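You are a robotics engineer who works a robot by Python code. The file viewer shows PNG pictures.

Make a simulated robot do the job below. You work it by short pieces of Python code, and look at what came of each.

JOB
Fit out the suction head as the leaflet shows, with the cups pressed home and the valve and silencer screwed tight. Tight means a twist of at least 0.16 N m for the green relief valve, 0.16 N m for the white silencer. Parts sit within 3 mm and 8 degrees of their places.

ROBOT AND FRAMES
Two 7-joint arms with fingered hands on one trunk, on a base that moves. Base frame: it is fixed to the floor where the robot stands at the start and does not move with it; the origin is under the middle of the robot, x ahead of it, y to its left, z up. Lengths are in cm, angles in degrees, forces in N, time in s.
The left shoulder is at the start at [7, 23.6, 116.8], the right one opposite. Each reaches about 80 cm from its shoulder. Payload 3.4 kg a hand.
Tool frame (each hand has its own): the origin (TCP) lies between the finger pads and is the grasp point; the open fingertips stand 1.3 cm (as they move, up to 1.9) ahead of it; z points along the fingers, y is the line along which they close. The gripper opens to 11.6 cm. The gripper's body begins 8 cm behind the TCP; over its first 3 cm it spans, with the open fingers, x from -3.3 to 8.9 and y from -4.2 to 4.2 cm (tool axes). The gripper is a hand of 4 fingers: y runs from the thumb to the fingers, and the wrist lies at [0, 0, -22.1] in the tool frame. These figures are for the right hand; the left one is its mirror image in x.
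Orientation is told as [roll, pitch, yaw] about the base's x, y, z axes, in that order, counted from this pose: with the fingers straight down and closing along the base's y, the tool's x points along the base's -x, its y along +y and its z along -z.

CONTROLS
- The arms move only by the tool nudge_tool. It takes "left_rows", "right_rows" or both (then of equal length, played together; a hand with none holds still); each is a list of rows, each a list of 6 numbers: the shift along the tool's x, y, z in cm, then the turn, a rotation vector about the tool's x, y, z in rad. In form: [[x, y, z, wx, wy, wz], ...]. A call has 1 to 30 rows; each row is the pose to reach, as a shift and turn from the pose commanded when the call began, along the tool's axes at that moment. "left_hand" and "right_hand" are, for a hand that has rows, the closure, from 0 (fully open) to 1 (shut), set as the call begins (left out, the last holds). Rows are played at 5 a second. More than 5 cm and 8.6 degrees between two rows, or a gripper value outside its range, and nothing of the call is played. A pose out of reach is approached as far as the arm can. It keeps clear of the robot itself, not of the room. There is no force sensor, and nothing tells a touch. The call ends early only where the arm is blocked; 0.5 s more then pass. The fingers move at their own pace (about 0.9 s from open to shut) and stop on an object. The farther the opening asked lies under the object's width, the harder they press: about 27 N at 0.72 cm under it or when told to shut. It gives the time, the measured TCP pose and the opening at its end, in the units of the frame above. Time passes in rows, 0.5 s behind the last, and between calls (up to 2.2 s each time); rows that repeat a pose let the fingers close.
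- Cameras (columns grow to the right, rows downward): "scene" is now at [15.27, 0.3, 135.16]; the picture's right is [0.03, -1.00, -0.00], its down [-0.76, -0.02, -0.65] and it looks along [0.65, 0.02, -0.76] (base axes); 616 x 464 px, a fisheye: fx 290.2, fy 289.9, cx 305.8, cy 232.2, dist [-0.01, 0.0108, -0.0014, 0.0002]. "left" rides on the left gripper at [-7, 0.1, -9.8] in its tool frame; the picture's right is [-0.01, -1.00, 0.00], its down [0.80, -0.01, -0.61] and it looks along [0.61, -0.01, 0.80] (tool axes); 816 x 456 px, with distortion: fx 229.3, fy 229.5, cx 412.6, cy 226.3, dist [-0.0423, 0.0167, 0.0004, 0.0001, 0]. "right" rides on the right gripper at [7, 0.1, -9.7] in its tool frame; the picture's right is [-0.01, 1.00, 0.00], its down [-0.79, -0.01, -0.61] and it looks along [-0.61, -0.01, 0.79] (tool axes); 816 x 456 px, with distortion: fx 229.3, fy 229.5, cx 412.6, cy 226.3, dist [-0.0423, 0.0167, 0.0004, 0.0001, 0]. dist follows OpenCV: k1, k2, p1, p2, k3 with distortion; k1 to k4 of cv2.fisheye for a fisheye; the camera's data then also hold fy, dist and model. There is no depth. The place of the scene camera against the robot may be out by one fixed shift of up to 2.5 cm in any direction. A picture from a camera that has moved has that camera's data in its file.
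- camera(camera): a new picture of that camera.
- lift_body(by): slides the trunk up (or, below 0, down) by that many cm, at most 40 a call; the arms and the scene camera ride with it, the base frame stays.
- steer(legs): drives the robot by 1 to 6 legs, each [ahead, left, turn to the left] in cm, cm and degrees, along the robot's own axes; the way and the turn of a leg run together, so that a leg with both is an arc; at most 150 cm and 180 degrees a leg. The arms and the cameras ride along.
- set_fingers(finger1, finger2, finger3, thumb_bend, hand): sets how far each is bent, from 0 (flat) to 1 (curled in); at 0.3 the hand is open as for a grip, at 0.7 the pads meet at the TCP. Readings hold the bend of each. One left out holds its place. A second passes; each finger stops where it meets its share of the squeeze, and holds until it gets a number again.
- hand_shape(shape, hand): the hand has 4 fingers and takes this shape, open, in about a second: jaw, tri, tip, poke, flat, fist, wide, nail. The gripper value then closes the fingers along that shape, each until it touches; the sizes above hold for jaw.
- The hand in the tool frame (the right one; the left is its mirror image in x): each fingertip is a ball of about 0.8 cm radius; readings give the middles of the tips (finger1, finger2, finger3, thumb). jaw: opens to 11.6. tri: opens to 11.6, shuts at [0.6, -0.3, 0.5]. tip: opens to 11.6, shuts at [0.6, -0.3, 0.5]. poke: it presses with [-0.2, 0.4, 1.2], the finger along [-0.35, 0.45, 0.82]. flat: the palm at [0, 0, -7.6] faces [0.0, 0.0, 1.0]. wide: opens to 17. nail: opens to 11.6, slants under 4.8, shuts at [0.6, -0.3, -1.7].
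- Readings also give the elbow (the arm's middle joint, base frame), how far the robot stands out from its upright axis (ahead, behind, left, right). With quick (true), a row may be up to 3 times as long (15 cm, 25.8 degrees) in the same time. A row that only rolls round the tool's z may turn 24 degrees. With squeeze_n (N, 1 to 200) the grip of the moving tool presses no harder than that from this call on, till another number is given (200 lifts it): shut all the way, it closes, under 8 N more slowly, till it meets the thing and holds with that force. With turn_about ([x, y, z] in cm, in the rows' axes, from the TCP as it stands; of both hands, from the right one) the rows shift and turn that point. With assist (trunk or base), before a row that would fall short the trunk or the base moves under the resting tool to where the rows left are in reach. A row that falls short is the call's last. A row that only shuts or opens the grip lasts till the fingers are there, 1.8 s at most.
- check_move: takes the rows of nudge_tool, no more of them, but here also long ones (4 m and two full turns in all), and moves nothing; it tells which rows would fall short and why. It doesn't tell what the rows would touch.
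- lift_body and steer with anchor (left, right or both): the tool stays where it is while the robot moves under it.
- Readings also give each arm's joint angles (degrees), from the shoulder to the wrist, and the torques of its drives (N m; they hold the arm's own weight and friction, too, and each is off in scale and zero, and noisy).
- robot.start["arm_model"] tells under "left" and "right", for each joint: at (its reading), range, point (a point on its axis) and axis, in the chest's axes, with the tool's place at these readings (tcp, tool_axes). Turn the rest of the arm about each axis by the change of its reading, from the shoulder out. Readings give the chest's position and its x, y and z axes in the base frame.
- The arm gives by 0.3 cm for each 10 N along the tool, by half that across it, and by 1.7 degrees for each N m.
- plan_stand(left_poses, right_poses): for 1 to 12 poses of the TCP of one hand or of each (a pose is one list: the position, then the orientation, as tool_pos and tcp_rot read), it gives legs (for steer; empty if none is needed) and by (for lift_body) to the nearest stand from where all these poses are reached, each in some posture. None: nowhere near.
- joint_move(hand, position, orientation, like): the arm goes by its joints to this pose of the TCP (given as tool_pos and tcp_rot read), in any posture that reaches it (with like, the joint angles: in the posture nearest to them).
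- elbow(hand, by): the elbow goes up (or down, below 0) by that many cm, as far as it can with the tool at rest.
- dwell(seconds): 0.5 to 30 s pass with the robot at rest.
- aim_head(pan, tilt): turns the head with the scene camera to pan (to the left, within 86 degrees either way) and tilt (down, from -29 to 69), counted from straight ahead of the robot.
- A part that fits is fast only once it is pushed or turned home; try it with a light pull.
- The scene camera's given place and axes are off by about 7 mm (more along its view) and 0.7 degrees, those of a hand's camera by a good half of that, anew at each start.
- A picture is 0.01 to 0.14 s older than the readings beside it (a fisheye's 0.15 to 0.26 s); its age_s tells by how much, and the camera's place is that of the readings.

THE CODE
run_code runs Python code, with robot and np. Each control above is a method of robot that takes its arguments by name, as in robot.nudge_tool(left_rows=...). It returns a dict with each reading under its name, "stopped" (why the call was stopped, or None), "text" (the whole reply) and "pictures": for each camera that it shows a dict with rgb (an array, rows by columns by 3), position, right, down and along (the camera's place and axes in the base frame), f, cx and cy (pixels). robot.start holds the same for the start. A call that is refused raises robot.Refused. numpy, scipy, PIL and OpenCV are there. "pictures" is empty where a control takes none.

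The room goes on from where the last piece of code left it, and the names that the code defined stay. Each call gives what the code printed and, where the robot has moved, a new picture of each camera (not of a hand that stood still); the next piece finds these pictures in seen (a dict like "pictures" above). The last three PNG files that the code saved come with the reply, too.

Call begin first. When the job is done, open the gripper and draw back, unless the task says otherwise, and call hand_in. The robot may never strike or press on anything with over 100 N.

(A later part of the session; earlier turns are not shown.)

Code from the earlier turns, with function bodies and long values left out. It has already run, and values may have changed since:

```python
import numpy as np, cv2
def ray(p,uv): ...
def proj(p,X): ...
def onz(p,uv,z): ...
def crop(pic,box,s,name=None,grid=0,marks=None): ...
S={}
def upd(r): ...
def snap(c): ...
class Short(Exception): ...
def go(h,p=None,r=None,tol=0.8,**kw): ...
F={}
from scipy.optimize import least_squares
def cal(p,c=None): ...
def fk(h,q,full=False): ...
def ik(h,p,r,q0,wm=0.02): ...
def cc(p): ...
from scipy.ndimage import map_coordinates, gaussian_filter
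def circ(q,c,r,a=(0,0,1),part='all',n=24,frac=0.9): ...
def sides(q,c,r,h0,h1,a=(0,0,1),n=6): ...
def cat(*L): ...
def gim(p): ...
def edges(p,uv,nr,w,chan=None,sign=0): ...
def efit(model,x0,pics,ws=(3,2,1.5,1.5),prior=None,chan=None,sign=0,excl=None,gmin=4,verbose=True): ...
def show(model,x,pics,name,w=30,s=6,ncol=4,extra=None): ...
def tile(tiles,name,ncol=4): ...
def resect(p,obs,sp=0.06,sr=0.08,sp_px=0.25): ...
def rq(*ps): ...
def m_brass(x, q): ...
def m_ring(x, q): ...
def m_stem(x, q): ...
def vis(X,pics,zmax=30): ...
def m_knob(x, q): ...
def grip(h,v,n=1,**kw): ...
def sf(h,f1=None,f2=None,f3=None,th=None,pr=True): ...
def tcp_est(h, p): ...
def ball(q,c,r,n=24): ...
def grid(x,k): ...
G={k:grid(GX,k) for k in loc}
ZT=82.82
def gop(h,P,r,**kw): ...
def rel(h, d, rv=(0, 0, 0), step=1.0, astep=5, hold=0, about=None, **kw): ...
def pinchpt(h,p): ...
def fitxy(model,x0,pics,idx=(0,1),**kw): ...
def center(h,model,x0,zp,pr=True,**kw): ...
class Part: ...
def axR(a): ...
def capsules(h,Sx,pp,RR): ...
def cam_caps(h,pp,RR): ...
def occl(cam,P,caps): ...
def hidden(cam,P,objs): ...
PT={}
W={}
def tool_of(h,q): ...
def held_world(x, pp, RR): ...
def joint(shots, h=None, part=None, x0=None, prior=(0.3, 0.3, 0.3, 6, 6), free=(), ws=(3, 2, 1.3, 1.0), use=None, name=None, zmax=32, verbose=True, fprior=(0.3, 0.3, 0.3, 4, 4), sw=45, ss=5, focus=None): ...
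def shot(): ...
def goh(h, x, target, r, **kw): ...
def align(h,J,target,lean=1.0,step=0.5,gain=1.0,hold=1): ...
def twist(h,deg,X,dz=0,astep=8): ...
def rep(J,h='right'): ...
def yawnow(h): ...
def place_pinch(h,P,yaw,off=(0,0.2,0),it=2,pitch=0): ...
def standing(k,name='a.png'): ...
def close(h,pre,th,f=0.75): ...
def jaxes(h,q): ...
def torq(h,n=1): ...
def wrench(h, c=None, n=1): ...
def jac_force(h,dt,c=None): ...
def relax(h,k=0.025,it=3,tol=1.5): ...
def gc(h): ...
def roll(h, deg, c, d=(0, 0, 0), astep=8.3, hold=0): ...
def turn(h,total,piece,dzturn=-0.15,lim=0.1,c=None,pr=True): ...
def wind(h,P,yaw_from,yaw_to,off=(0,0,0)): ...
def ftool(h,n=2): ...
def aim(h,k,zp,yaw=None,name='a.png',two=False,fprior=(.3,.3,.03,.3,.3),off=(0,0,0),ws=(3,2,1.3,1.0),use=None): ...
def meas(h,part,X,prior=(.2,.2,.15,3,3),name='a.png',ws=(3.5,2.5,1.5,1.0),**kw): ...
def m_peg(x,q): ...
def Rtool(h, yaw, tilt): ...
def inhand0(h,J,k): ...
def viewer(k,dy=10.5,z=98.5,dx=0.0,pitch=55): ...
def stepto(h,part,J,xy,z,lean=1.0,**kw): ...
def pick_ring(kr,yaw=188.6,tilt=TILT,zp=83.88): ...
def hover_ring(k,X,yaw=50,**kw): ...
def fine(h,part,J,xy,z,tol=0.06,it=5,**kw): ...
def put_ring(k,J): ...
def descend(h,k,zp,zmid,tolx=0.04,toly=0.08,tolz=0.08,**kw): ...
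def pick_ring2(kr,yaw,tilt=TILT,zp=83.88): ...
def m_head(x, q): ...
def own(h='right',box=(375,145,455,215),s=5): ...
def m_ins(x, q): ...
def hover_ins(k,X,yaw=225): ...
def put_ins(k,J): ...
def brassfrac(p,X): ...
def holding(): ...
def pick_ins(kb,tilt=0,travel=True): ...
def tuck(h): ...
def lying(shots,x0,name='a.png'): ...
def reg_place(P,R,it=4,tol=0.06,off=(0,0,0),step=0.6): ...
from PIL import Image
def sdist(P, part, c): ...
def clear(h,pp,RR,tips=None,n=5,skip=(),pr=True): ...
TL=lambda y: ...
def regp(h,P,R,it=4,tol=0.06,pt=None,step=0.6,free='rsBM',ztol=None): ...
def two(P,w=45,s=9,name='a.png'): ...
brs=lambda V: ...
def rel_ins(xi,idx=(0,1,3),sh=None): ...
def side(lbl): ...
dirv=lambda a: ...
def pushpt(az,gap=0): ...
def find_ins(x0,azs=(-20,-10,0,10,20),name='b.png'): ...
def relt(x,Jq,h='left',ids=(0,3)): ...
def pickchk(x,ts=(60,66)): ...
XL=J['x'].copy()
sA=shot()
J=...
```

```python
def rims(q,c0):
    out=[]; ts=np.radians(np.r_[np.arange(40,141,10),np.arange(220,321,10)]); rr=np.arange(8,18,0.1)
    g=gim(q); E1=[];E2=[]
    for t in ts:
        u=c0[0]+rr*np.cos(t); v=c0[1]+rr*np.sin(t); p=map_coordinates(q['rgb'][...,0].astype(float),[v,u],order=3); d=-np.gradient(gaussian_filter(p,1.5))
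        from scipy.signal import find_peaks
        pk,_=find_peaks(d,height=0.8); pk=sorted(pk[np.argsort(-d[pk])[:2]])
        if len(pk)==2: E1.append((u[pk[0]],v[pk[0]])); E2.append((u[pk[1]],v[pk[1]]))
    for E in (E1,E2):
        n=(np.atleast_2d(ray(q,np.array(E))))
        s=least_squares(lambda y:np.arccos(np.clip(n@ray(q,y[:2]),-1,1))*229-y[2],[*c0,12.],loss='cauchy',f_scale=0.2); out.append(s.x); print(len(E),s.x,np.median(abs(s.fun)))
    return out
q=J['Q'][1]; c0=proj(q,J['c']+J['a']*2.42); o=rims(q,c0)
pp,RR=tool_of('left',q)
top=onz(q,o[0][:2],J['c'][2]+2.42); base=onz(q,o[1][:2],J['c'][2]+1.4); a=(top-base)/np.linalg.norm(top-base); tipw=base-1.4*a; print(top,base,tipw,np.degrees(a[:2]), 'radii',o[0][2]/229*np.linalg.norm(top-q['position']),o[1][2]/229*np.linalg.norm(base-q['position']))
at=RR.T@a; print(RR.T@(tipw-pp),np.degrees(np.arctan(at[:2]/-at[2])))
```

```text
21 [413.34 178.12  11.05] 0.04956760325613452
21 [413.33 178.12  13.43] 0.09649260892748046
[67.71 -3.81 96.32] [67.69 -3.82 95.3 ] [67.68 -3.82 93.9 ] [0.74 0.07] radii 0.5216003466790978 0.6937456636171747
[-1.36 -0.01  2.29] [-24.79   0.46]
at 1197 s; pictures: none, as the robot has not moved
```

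```python
PT['ins']=Part([(0.32,0),(0.39,0.1),(0.39,1.4),(0.69,1.4),(0.52,2.42)])
XL=np.array([-1.36,-0.01,2.29,-24.8,0.4]); pl=dict(prior=(.04,.04,.04,1,1),sw=30,ss=8,ws=(1.5,1.2,1))
J=meas('left','ins',XL,**pl); k='sBM'
for i in range(5):
    J=stepto('left','ins',J,G[k][:2],92.8,lean=0,**pl)
    if np.linalg.norm(J['c'][:2]-G[k][:2])<0.05: break
```

```text
held [ -1.36  -0.     2.27 -24.73   0.34] sd [0.02 0.02 0.02 0.54 0.59] n [32, 20] world [67.68 -3.8  93.88] lean [0.63 0.13]
z 93.02 err [0.06 0.02] lean [0.51 0.01] x [ -1.36  -0.     2.27 -24.78   0.31] F [-0.03  1.96  0.02] tq [10.91, 1.13, 6.84, 0.54]
z 92.8 err [ 0.08 -0.06] lean [ 0.5  -0.04] x [ -1.37  -0.     2.25 -24.86   0.35] F [-0.04  1.69  0.02] tq [11.19, -0.08, 6.55, 0.19]
z 92.77 err [0.02 0.04] lean [ 0.42 -0.07] x [ -1.37  -0.     2.24 -24.89   0.27] F [-0.05  1.48  0.01] tq [10.98, 0.68, 7.02, 0.9]
at 1199 s; pictures: scene, left, a.png
```

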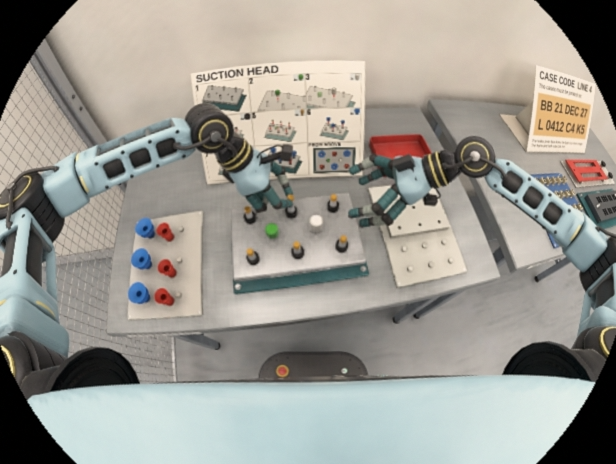

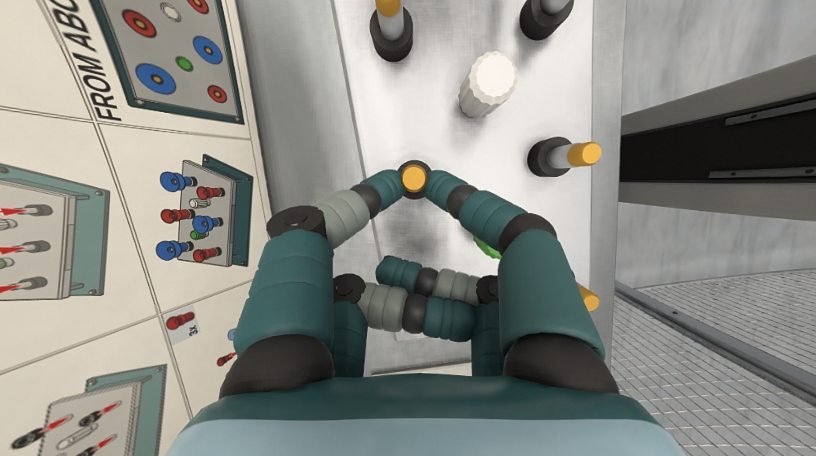

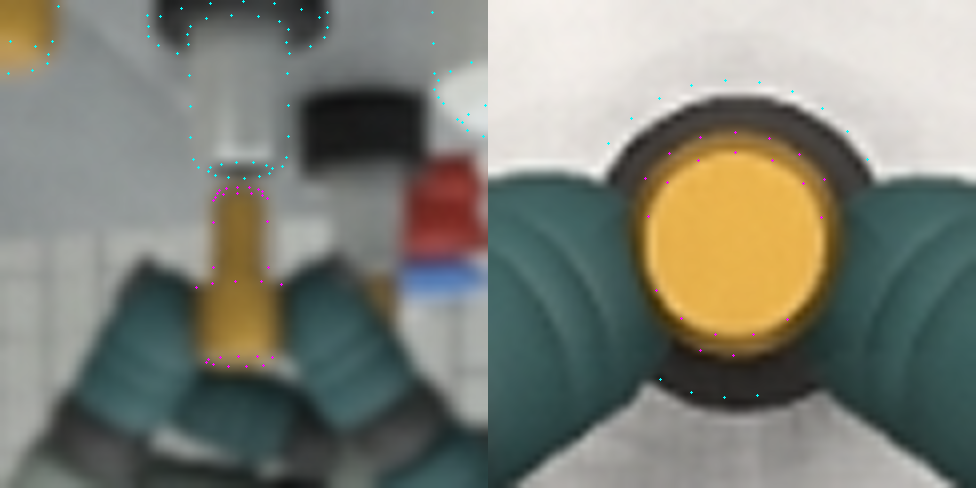

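```python
x0=J['x'].copy(); xy=np.array(G[k][:2])+[0,0.03]
for z in (92.45,92.15,91.7,91.25):
    J=stepto('left','ins',J,xy,z,lean=0,**pl)
    if J['c'][2]>z+0.2 or np.abs(J['x']-x0)[3:].max()>4 or abs(J['x'][2]-x0[2])>0.15: raise Short('insert lags or tilts')
```

```text
z 92.47 err [-0.06 -0.07] lean [ 0.46 -0.12] x [ -1.37   0.     2.25 -24.86   0.22] F [0.16 1.62 0.03] tq [11.05, -0.55, 6.76, 1.43]
z 92.2 err [-0.02 -0.04] lean [ 0.53 -0.18] x [ -1.38  -0.     2.24 -24.86   0.29] F [-0.11  2.03 -0.01] tq [10.87, 0.82, 6.8, 0.56]
z 91.5 err [0.06 0.12] lean [0.58 0.  ] x [ -1.37   0.     2.23 -24.83   0.19] F [-0.77  1.17  0.04] tq [10.99, 0.68, 6.39, 0.31]
z 91.36 err [-0.04 -0.04] lean [ 0.42 -0.4 ] x [ -1.37   0.     2.23 -25.14   0.17] F [-0.29  1.58  0.04] tq [10.62, -0.17, 6.55, 0.89]
at 1202 s; pictures: scene, left, a.png
```

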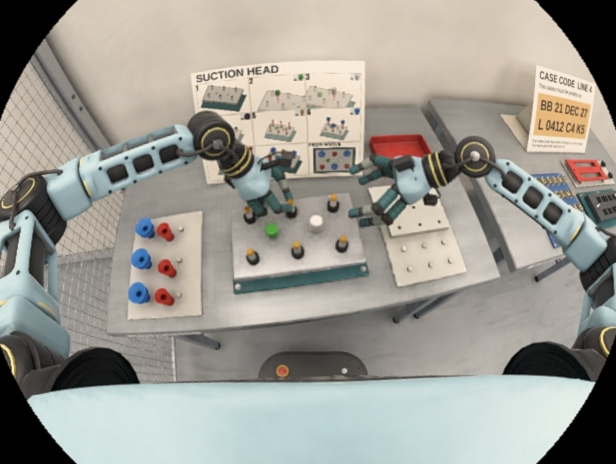

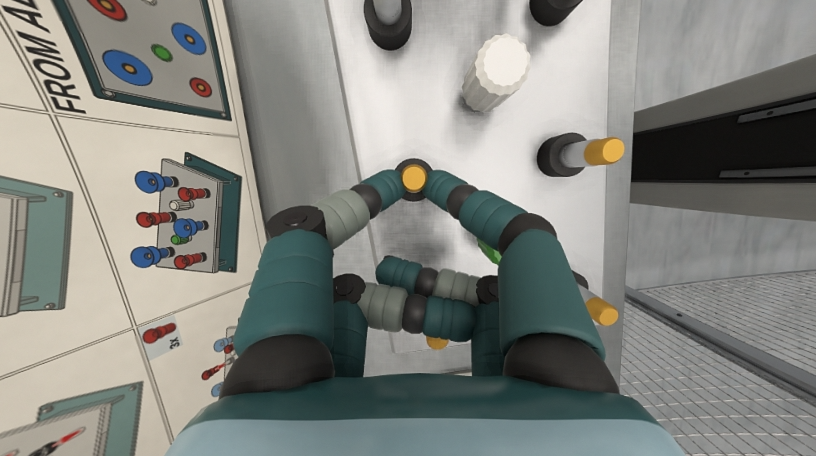

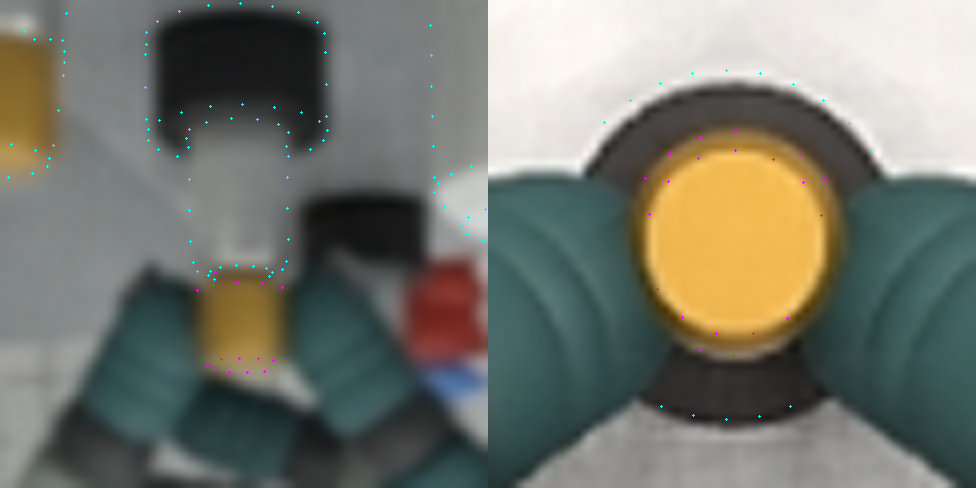

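```python
rel('left',[0,0.03,-0.28],step=0.15,hold=1); J=meas('left','ins',J['x'],**pl)
sf('left',0.62,None,None,0.62); rel('left',[0,0,4.5],step=0.8,hold=1)
W['isBM']=('ins',[*G['sBM'][:2],91.07])
J=joint([shot()],free=[k for k in W if k.startswith('is')],name='b.png',fprior=(.1,.1,.2,2,2),sw=40,ss=6,focus=np.r_[G['sBM'][:2],92.5])
```

```text
held [ -1.38   0.     2.25 -24.98   0.2 ] sd [0.02 0.02 0.02 0.55 0.67] n [15, 21] world [67.67 -3.72 91.1 ] lean [ 0.47 -0.19]
{'finger1': 0.62, 'thumb_bend': 0.62} w 2.53 [0.62, 1.0, 0.85, 0.62] [[-1.89, 1.93, 0.42], [1.88, -1.88, -4.43], [1.9, 1.15, -1.91], [-1.82, -2.05, 0.58]]
isBL [66.37  5.14 91.07] lean [0. 0.] sd [0.1 0.1 0.2 2.  2. ]
isFL [56.88  3.7  91.07] lean [0. 0.] sd [0.1 0.1 0.2 2.  2. ]
isFM [58.22 -5.17 91.11] lean [1.03 0.56] sd [0.04 0.03 0.02 1.06 0.94]
isBR [ 69.09 -12.7   91.05] lean [-0.3   1.68] sd [0.03 0.04 0.01 0.75 0.9 ]
isFR [ 59.55 -14.1   91.11] lean [-0.95  1.14] sd [0.03 0.03 0.01 0.89 0.89]
isBM [67.73 -3.75 91.08] lean [-1.73  0.2 ] sd [0.03 0.03 0.02 0.9  0.91]
at 1206 s; pictures: scene, left, a.png, b.png
```

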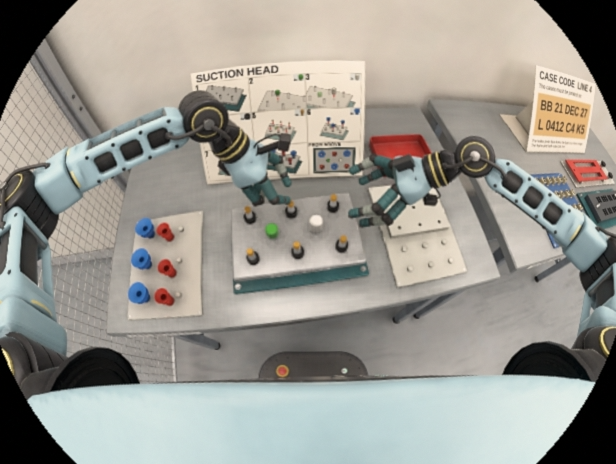

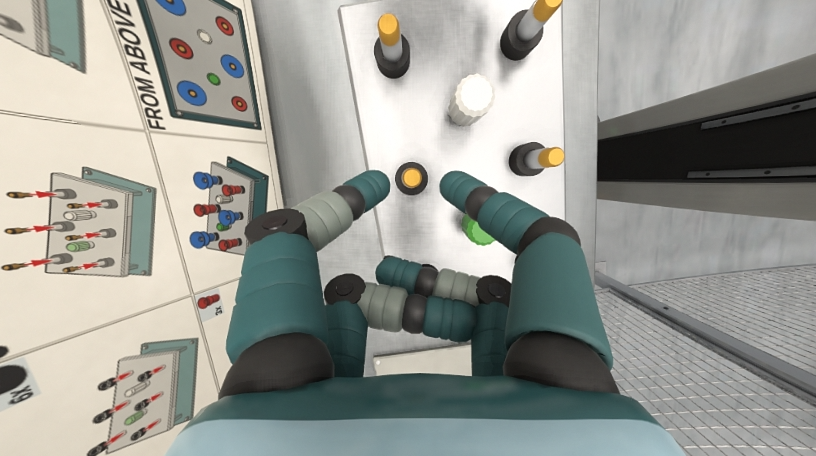

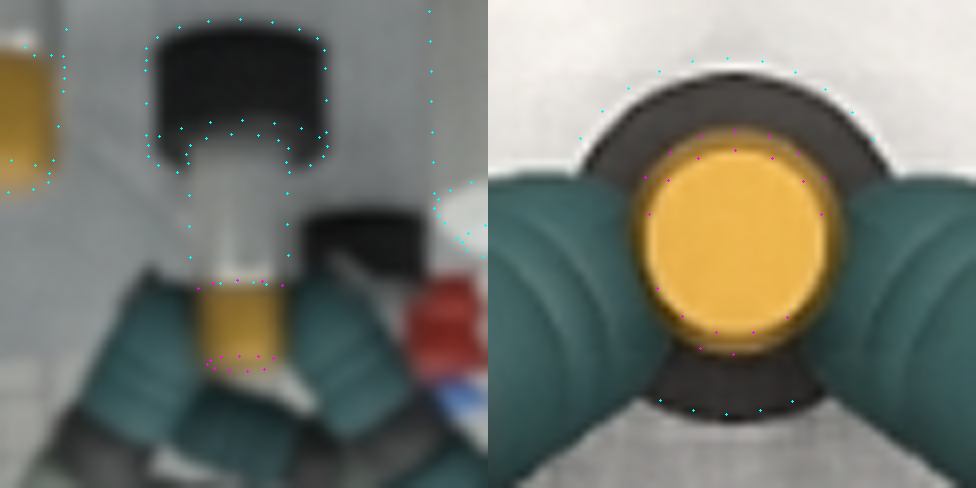

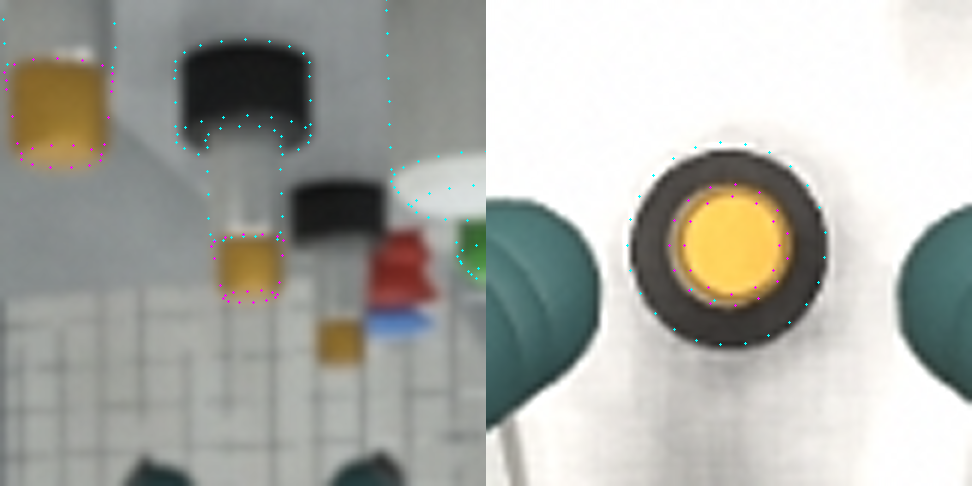

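```python
rel('left',[0,0,2]); gop('left',[66,5,101],Rtool('left',-50,-10),show=False); gop('left',[62,14,100],[0,0,0])
for a in (dict(f1=0.5,th=0.5),dict(f3=0.5),dict(f2=0.5),dict(f2=0.4)): sf('left',pr=False,**a)
upd(robot.hand_shape(shape='jaw',hand='left')); print(S['left_fingertips'])
go('left',[54,17,96],[0,0,0],hold=1); C1=snap('left')
Image.fromarray(C1['rgb']).resize((1632,912),Image.LANCZOS).save('a.png')
```

```text
left t 1210.6 pos [60.13, 14.17, 100.47] rot [-0.1, 0.0, -0.2] w 2.47 q [92.7, 67.0, -94.9, 126.5, -90.5, 87.3, -30.9]
[[-1.85, 6.6, 0.51], [1.85, 6.58, 0.51], [1.93, -6.49, 0.53], [-1.83, -6.61, 0.52]]
left t 1217.9 pos [54.01, 16.87, 95.89] rot [0.3, 0.2, -0.2] w 11.5 q [86.3, 79.6, -99.3, 138.4, -100.1, 82.3, -30.7]
at 1218 s; pictures: scene, left, a.png
```

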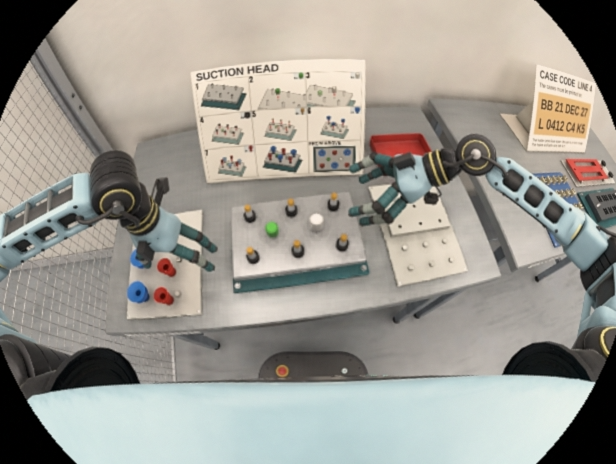

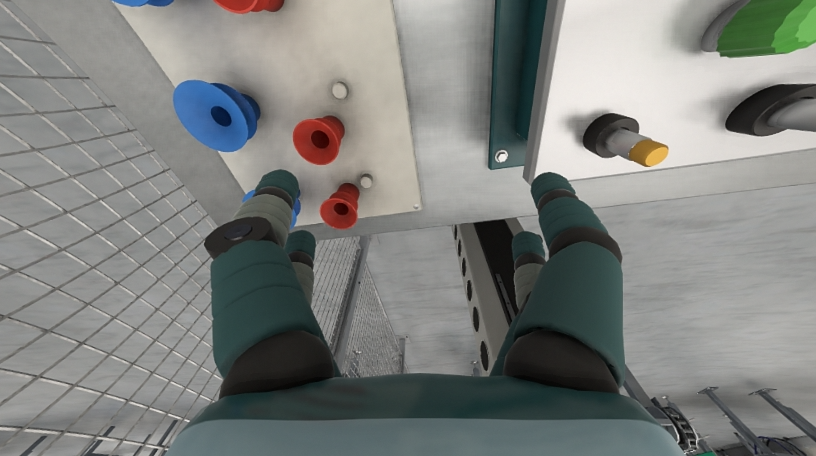

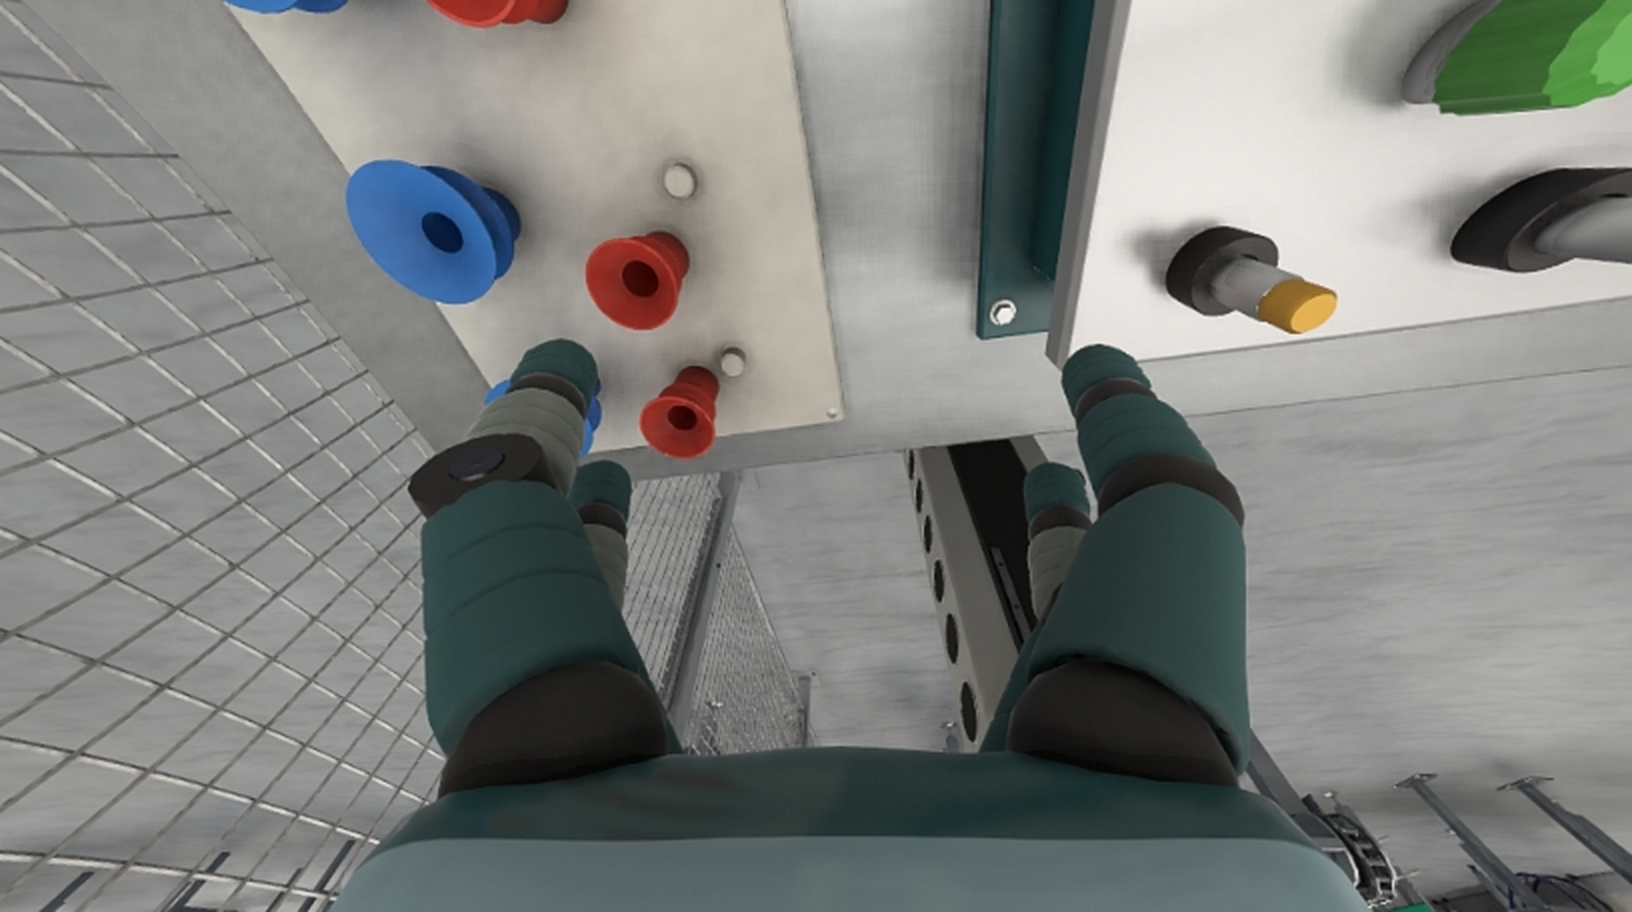

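```python
print(S['left_elbow'])
def elb(h,p,r,q0=None):
    q,e=ik(h,np.array(p,float),r,np.array(S[h+'_joint angles']) if q0 is None else q0); return q,round(e,3),fk(h,q,True)[2][3]
for p,r in (([66,26,95],[0,30,10]),([62,14,96],[0,10,0]),([49,29,88],[0,0,8]),([57,30,88],[0,0,8]),([65,31,88],[0,0,8])): print(p,elb('left',p,r))
print(list(F.keys()))
go('left',[62,17,96.5],[0,12,5],hold=1); print(S['left_elbow']); C2=snap('left')
go('left',[65,23,95],[0,28,10],hold=1); print(S['left_elbow']); C3=snap('left')
tile([crop(C2,(100,0,520,260),2),crop(C3,(200,0,620,260),2)],'a.png',2)
```

```text
[36.24, 41.0, 122.97]
[66, 26, 95] (array([  91.45,   49.41, -111.23,   68.33,  -68.01,   98.69,  -63.93]), np.float64(0.001), array([ 48.4 ,  33.79, 123.27]))
[62, 14, 96] (array([  90.14,   57.23, -100.9 ,  110.36,  -85.68,   85.96,  -37.67]), np.float64(0.0), array([ 45.72,  36.23, 123.31]))
[49, 29, 88] (array([  42.34,  102.46,  -77.41,  132.96, -107.91,   58.92,  -45.45]), np.float64(0.002), array([ 26.86,  42.02, 126.56]))
[57, 30, 88] (array([  53.66,   88.55,  -79.22,  117.24, -103.15,   67.92,  -50.94]), np.float64(0.0), array([ 31.67,  41.99, 122.15]))
[65, 31, 88] (array([ 65.35,  74.78, -85.25,  98.25, -99.38,  72.18, -57.45]), np.float64(0.0), array([ 37.67,  40.38, 119.87]))
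['sBL', 'sBM', 'sBR', 'sFL', 'sFM', 'sFR', 'uL', 'uR', 'bBL', 'bBM', 'bBR', 'bFL', 'bFM', 'bFR']
left t 1219.1 pos [62.18, 17.23, 96.25] rot [-0.4, 11.8, 5.0] w 11.5 q [87.7, 62.1, -97.8, 108.9, -84.8, 88.1, -38.8]
[43.83, 37.8, 122.92]
left t 1220.5 pos [64.79, 23.07, 95.25] rot [0.0, 28.2, 10.1] w 11.5 q [84.4, 53.6, -98.2, 79.1, -74.7, 100.0, -54.6]
[46.95, 35.11, 121.59]
at 1221 s; pictures: scene, left, a.png
```

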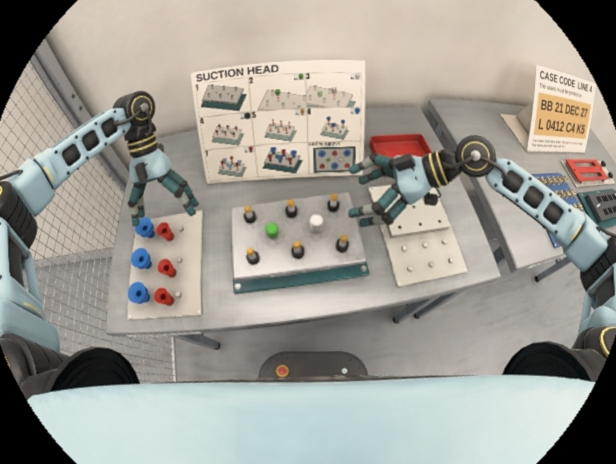

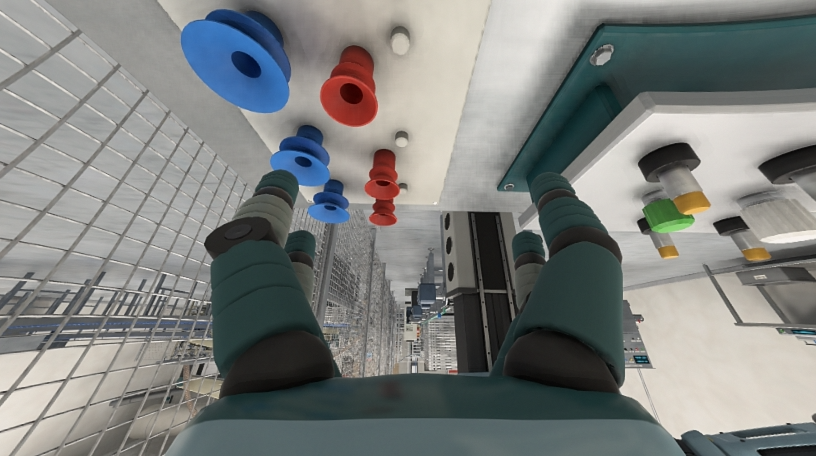

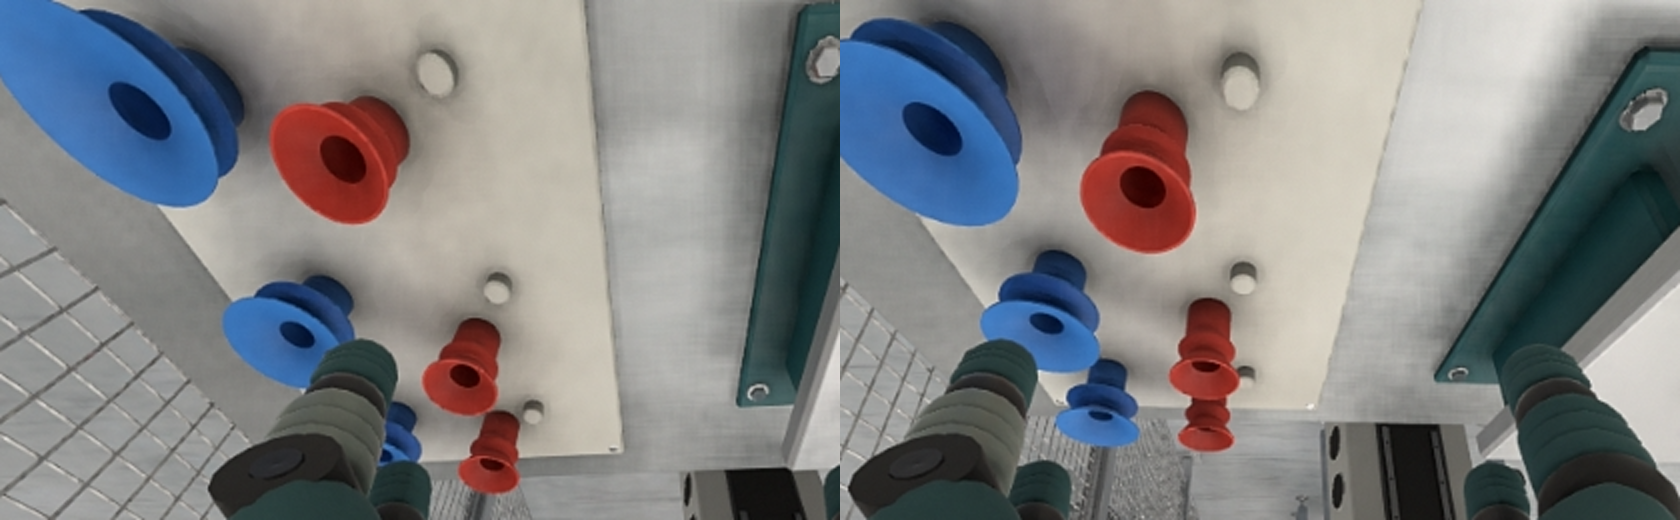

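```python
print(elb('left',[63,26,93],[0,45,14]))
go('left',[63,26,93],[0,45,14],hold=1); print(S['left_elbow']); C4=snap('left')
crop(C4,(290,60,520,230),7,'a.png',grid=10);
```

```text
(array([  86.02,   42.67, -117.1 ,   54.89,  -57.47,  106.1 ,  -68.34]), np.float64(0.002), array([ 50.44,  31.48, 121.17]))
left t 1221.6 pos [63.11, 26.06, 93.12] rot [0.2, 45.1, 14.1] w 11.5 q [77.9, 45.0, -99.9, 55.4, -68.4, 111.2, -65.4]
[49.56, 32.26, 119.06]
at 1222 s; pictures: scene, left, a.png
```

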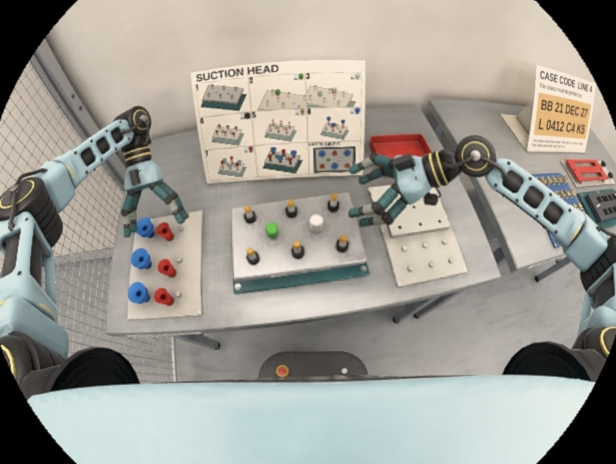

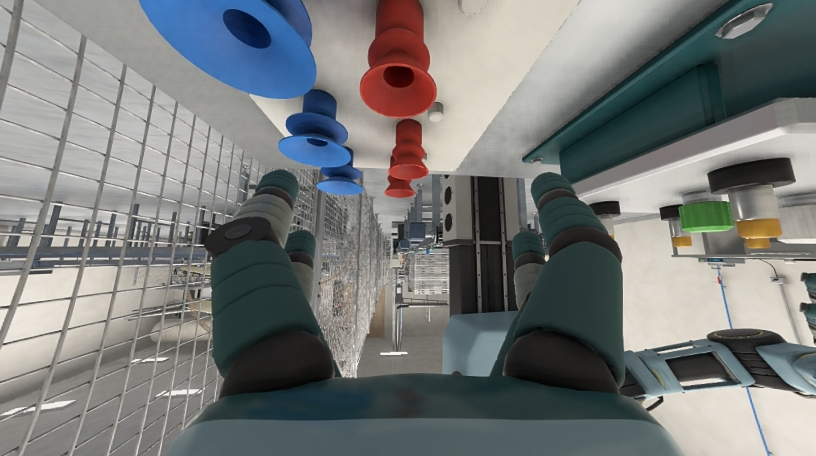

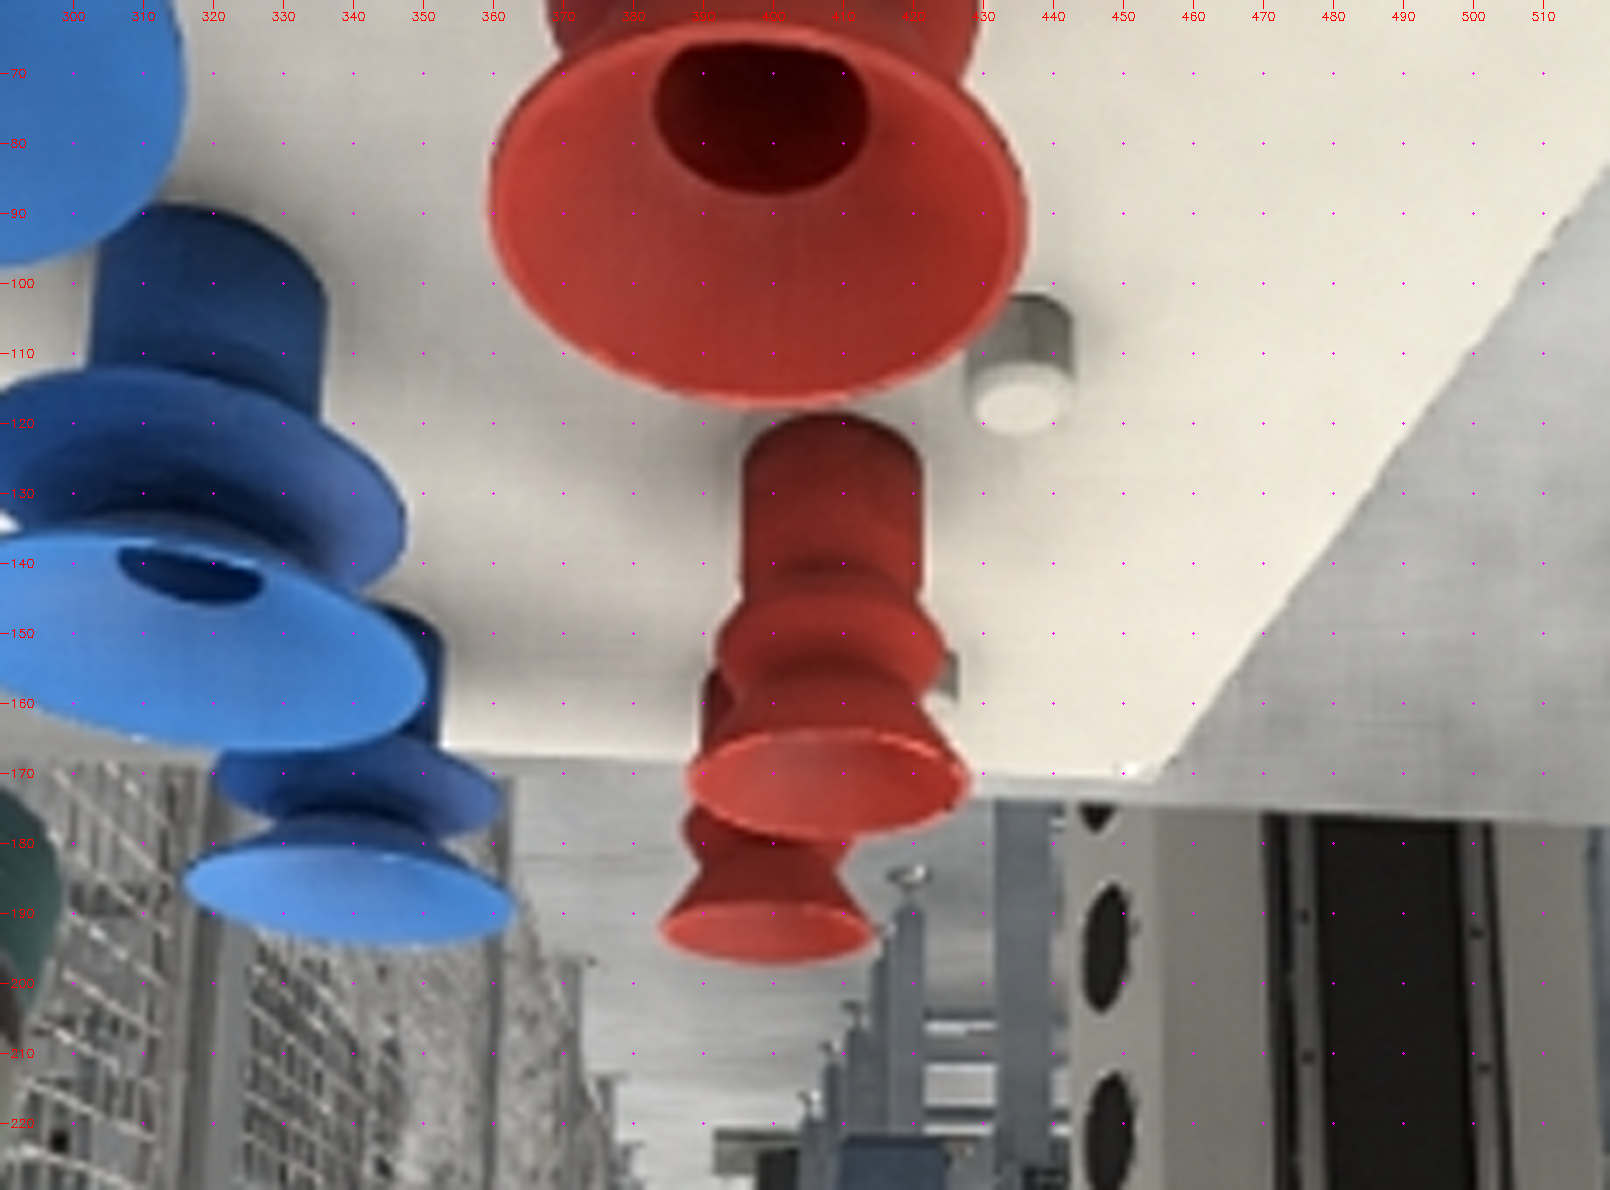

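```python
from skimage import measure
```

```text
Traceback (most recent call last):
  File "code155", line 1, in <module>
    from skimage import measure
ModuleNotFoundError: No module named 'skimage'
at 1222 s; pictures: none, as the robot has not moved
```

```python
def colm(rgb,col):
    r,g,b=[rgb[...,i].astype(np.float32) for i in range(3)]
    return (r-(g+b)/2)/(r+(g+b)/2+20) if col=='red' else (b-r)/(b+r+20)
def outline(q,col,thr=0.2,s=3,sub=4):
    im=cv2.resize(q['rgb'][:240].astype(np.float32),None,fx=s,fy=s,interpolation=cv2.INTER_CUBIC); m=colm(im,col)>thr
    if col=='blue': m&=(im[...,2]-im[...,1])>0.18*im[...,2]
    else: m&=(im[...,1]-im[...,2])<0.2*im[...,0]
    cs,_=cv2.findContours(m.astype(np.uint8),cv2.RETR_EXTERNAL,cv2.CHAIN_APPROX_NONE); E=[]
    sat=np.abs(im-im.mean(2,keepdims=True)).max(2)/(im.mean(2)+20); bad=cv2.dilate((((im.mean(2)<70)|(sat>0.2))&~(cv2.dilate(m.astype(np.uint8),np.ones((9,9)))>0)).astype(np.uint8),np.ones((15,15)))>0
    for c in cs:
        if cv2.contourArea(c)<2500: continue
        c=c[::sub*s,0]; c=c[~bad[c[:,1],c[:,0]]&(c[:,1]>4)&(c[:,0]>4)&(c[:,1]<240*s-4)]; E.append((c+.5)/s-.5)
    return np.vstack(E) if E else np.zeros((0,2))
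def cprof(y): return np.array([(y[0],0),(y[0],y[1]),(y[2],y[3]),(y[4],y[5]),(y[6],y[7])])
def sild(q,uv,prof,cs):
    d=np.atleast_2d(ray(q,uv)); hs=np.unique(np.r_[np.linspace(0,prof[-1,1],60),prof[:,1]]); rs=np.interp(hs,prof[:,1],prof[:,0]); best=np.full(len(d),1e9)
    for c in cs:
        t=(c[2]+hs[None]-q['position'][2])/d[:,2:3]; X=q['position'][:2]+t[...,None]*d[:,None,:2]-c[:2]; rr=np.linalg.norm(X,axis=2)+1e-9
        n=X/rr[...,None]; nd=(n*d[:,None,:2]).sum(2); k=np.abs(d[:,2:3])/np.sqrt(d[:,2:3]**2+nd**2)
        best=np.minimum(best,((rr-rs)*k/t*229).min(1))
    return best
QC=[cc(p) for p in (C1,C2,C3,C4)]
init={'red':[onz(QC[2],uv,87.6) for uv in ((349,101),(382,189),(383,218))],'blue':[onz(QC[2],uv,87.6) for uv in ((235,66),(301,168),(329,214))]}; print(init)
OUT={col:[outline(q,col) for q in QC] for col in init}; print({c:[len(e) for e in v] for c,v in OUT.items()})
y0={'red':[1.1,2.1,1.35,2.9,1.0,3.6,1.6,4.8],'blue':[1.1,2.1,2.2,2.9,1.0,3.6,2.5,4.8]}
z0=np.r_[y0['red'],y0['blue'],np.array(init['red'])[:,:2].ravel(),np.array(init['blue'])[:,:2].ravel(),np.zeros(24)]
def un(z): return {'red':(cprof(z[:8]),np.c_[z[16:22].reshape(3,2),[ZT]*3]),'blue':(cprof(z[8:16]),np.c_[z[22:28].reshape(3,2),[ZT]*3])},[cal(q,z[28+6*i:34+6*i]) for i,q in enumerate(QC)]
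def res(z):
    M,Q=un(z); r=[sild(q,e,*M[col]) for col in M for q,e in zip(Q,OUT[col]) if len(e)]
    return np.r_[np.concatenate(r)*0.7,z[28:]/np.tile([.06,.06,.06,.08,.08,.08],4),(z[:16]-z0[:16])/0.5]
z=z0
for fs in (4,1): z=least_squares(res,z,loss='cauchy',f_scale=fs,max_nfev=25).x
M,Q=un(z); print(M,z[28:].reshape(4,6),np.median(abs(res(z))))
T=[]
for q in Q:
    mk=[]
    for col,(pf,cs) in M.items():
        for c in cs: mk.append(proj(q,Part(pf).pts(q['position']-c,dens=4)[0]+c))
    T.append(crop(q,(160,0,460,240),3,marks=np.vstack(mk)))
tile(T,'a.png',2)
```

```text
{'red': [array([65.42, 27.28, 87.6 ]), array([56.2 , 24.66, 87.6 ]), array([49.93, 24.14, 87.6 ])], 'blue': [array([66.48, 33.22, 87.6 ]), array([58.16, 31.8 , 87.6 ]), array([49.79, 30.59, 87.6 ])]}
{'red': [86, 99, 97, 114], 'blue': [72, 111, 131, 146]}
{'red': (array([[1.15, 0.  ],
       [1.15, 2.08],
       [1.49, 2.6 ],
       [1.06, 3.28],
       [1.8 , 4.42]]), array([[64.97, 27.32, 82.82],
       [55.52, 24.63, 82.82],
       [48.75, 24.1 , 82.82]])), 'blue': (array([[1.12, 0.  ],
       [1.12, 2.1 ],
       [2.17, 2.58],
       [0.84, 3.17],
       [2.49, 4.42]]), array([[65.76, 33.36, 82.82],
       [57.38, 32.08, 82.82],
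       [49.04, 30.81, 82.82]]))} [[-0.01 -0.02  0.01  0.01  0.    0.  ]
 [ 0.02  0.05  0.02 -0.02  0.02 -0.01]
 [ 0.02  0.01 -0.01 -0.01  0.01  0.  ]
 [-0.02 -0.04 -0.02 -0.06 -0.02 -0.01]] 0.08132936926705191
at 1222 s; pictures: a.png
```

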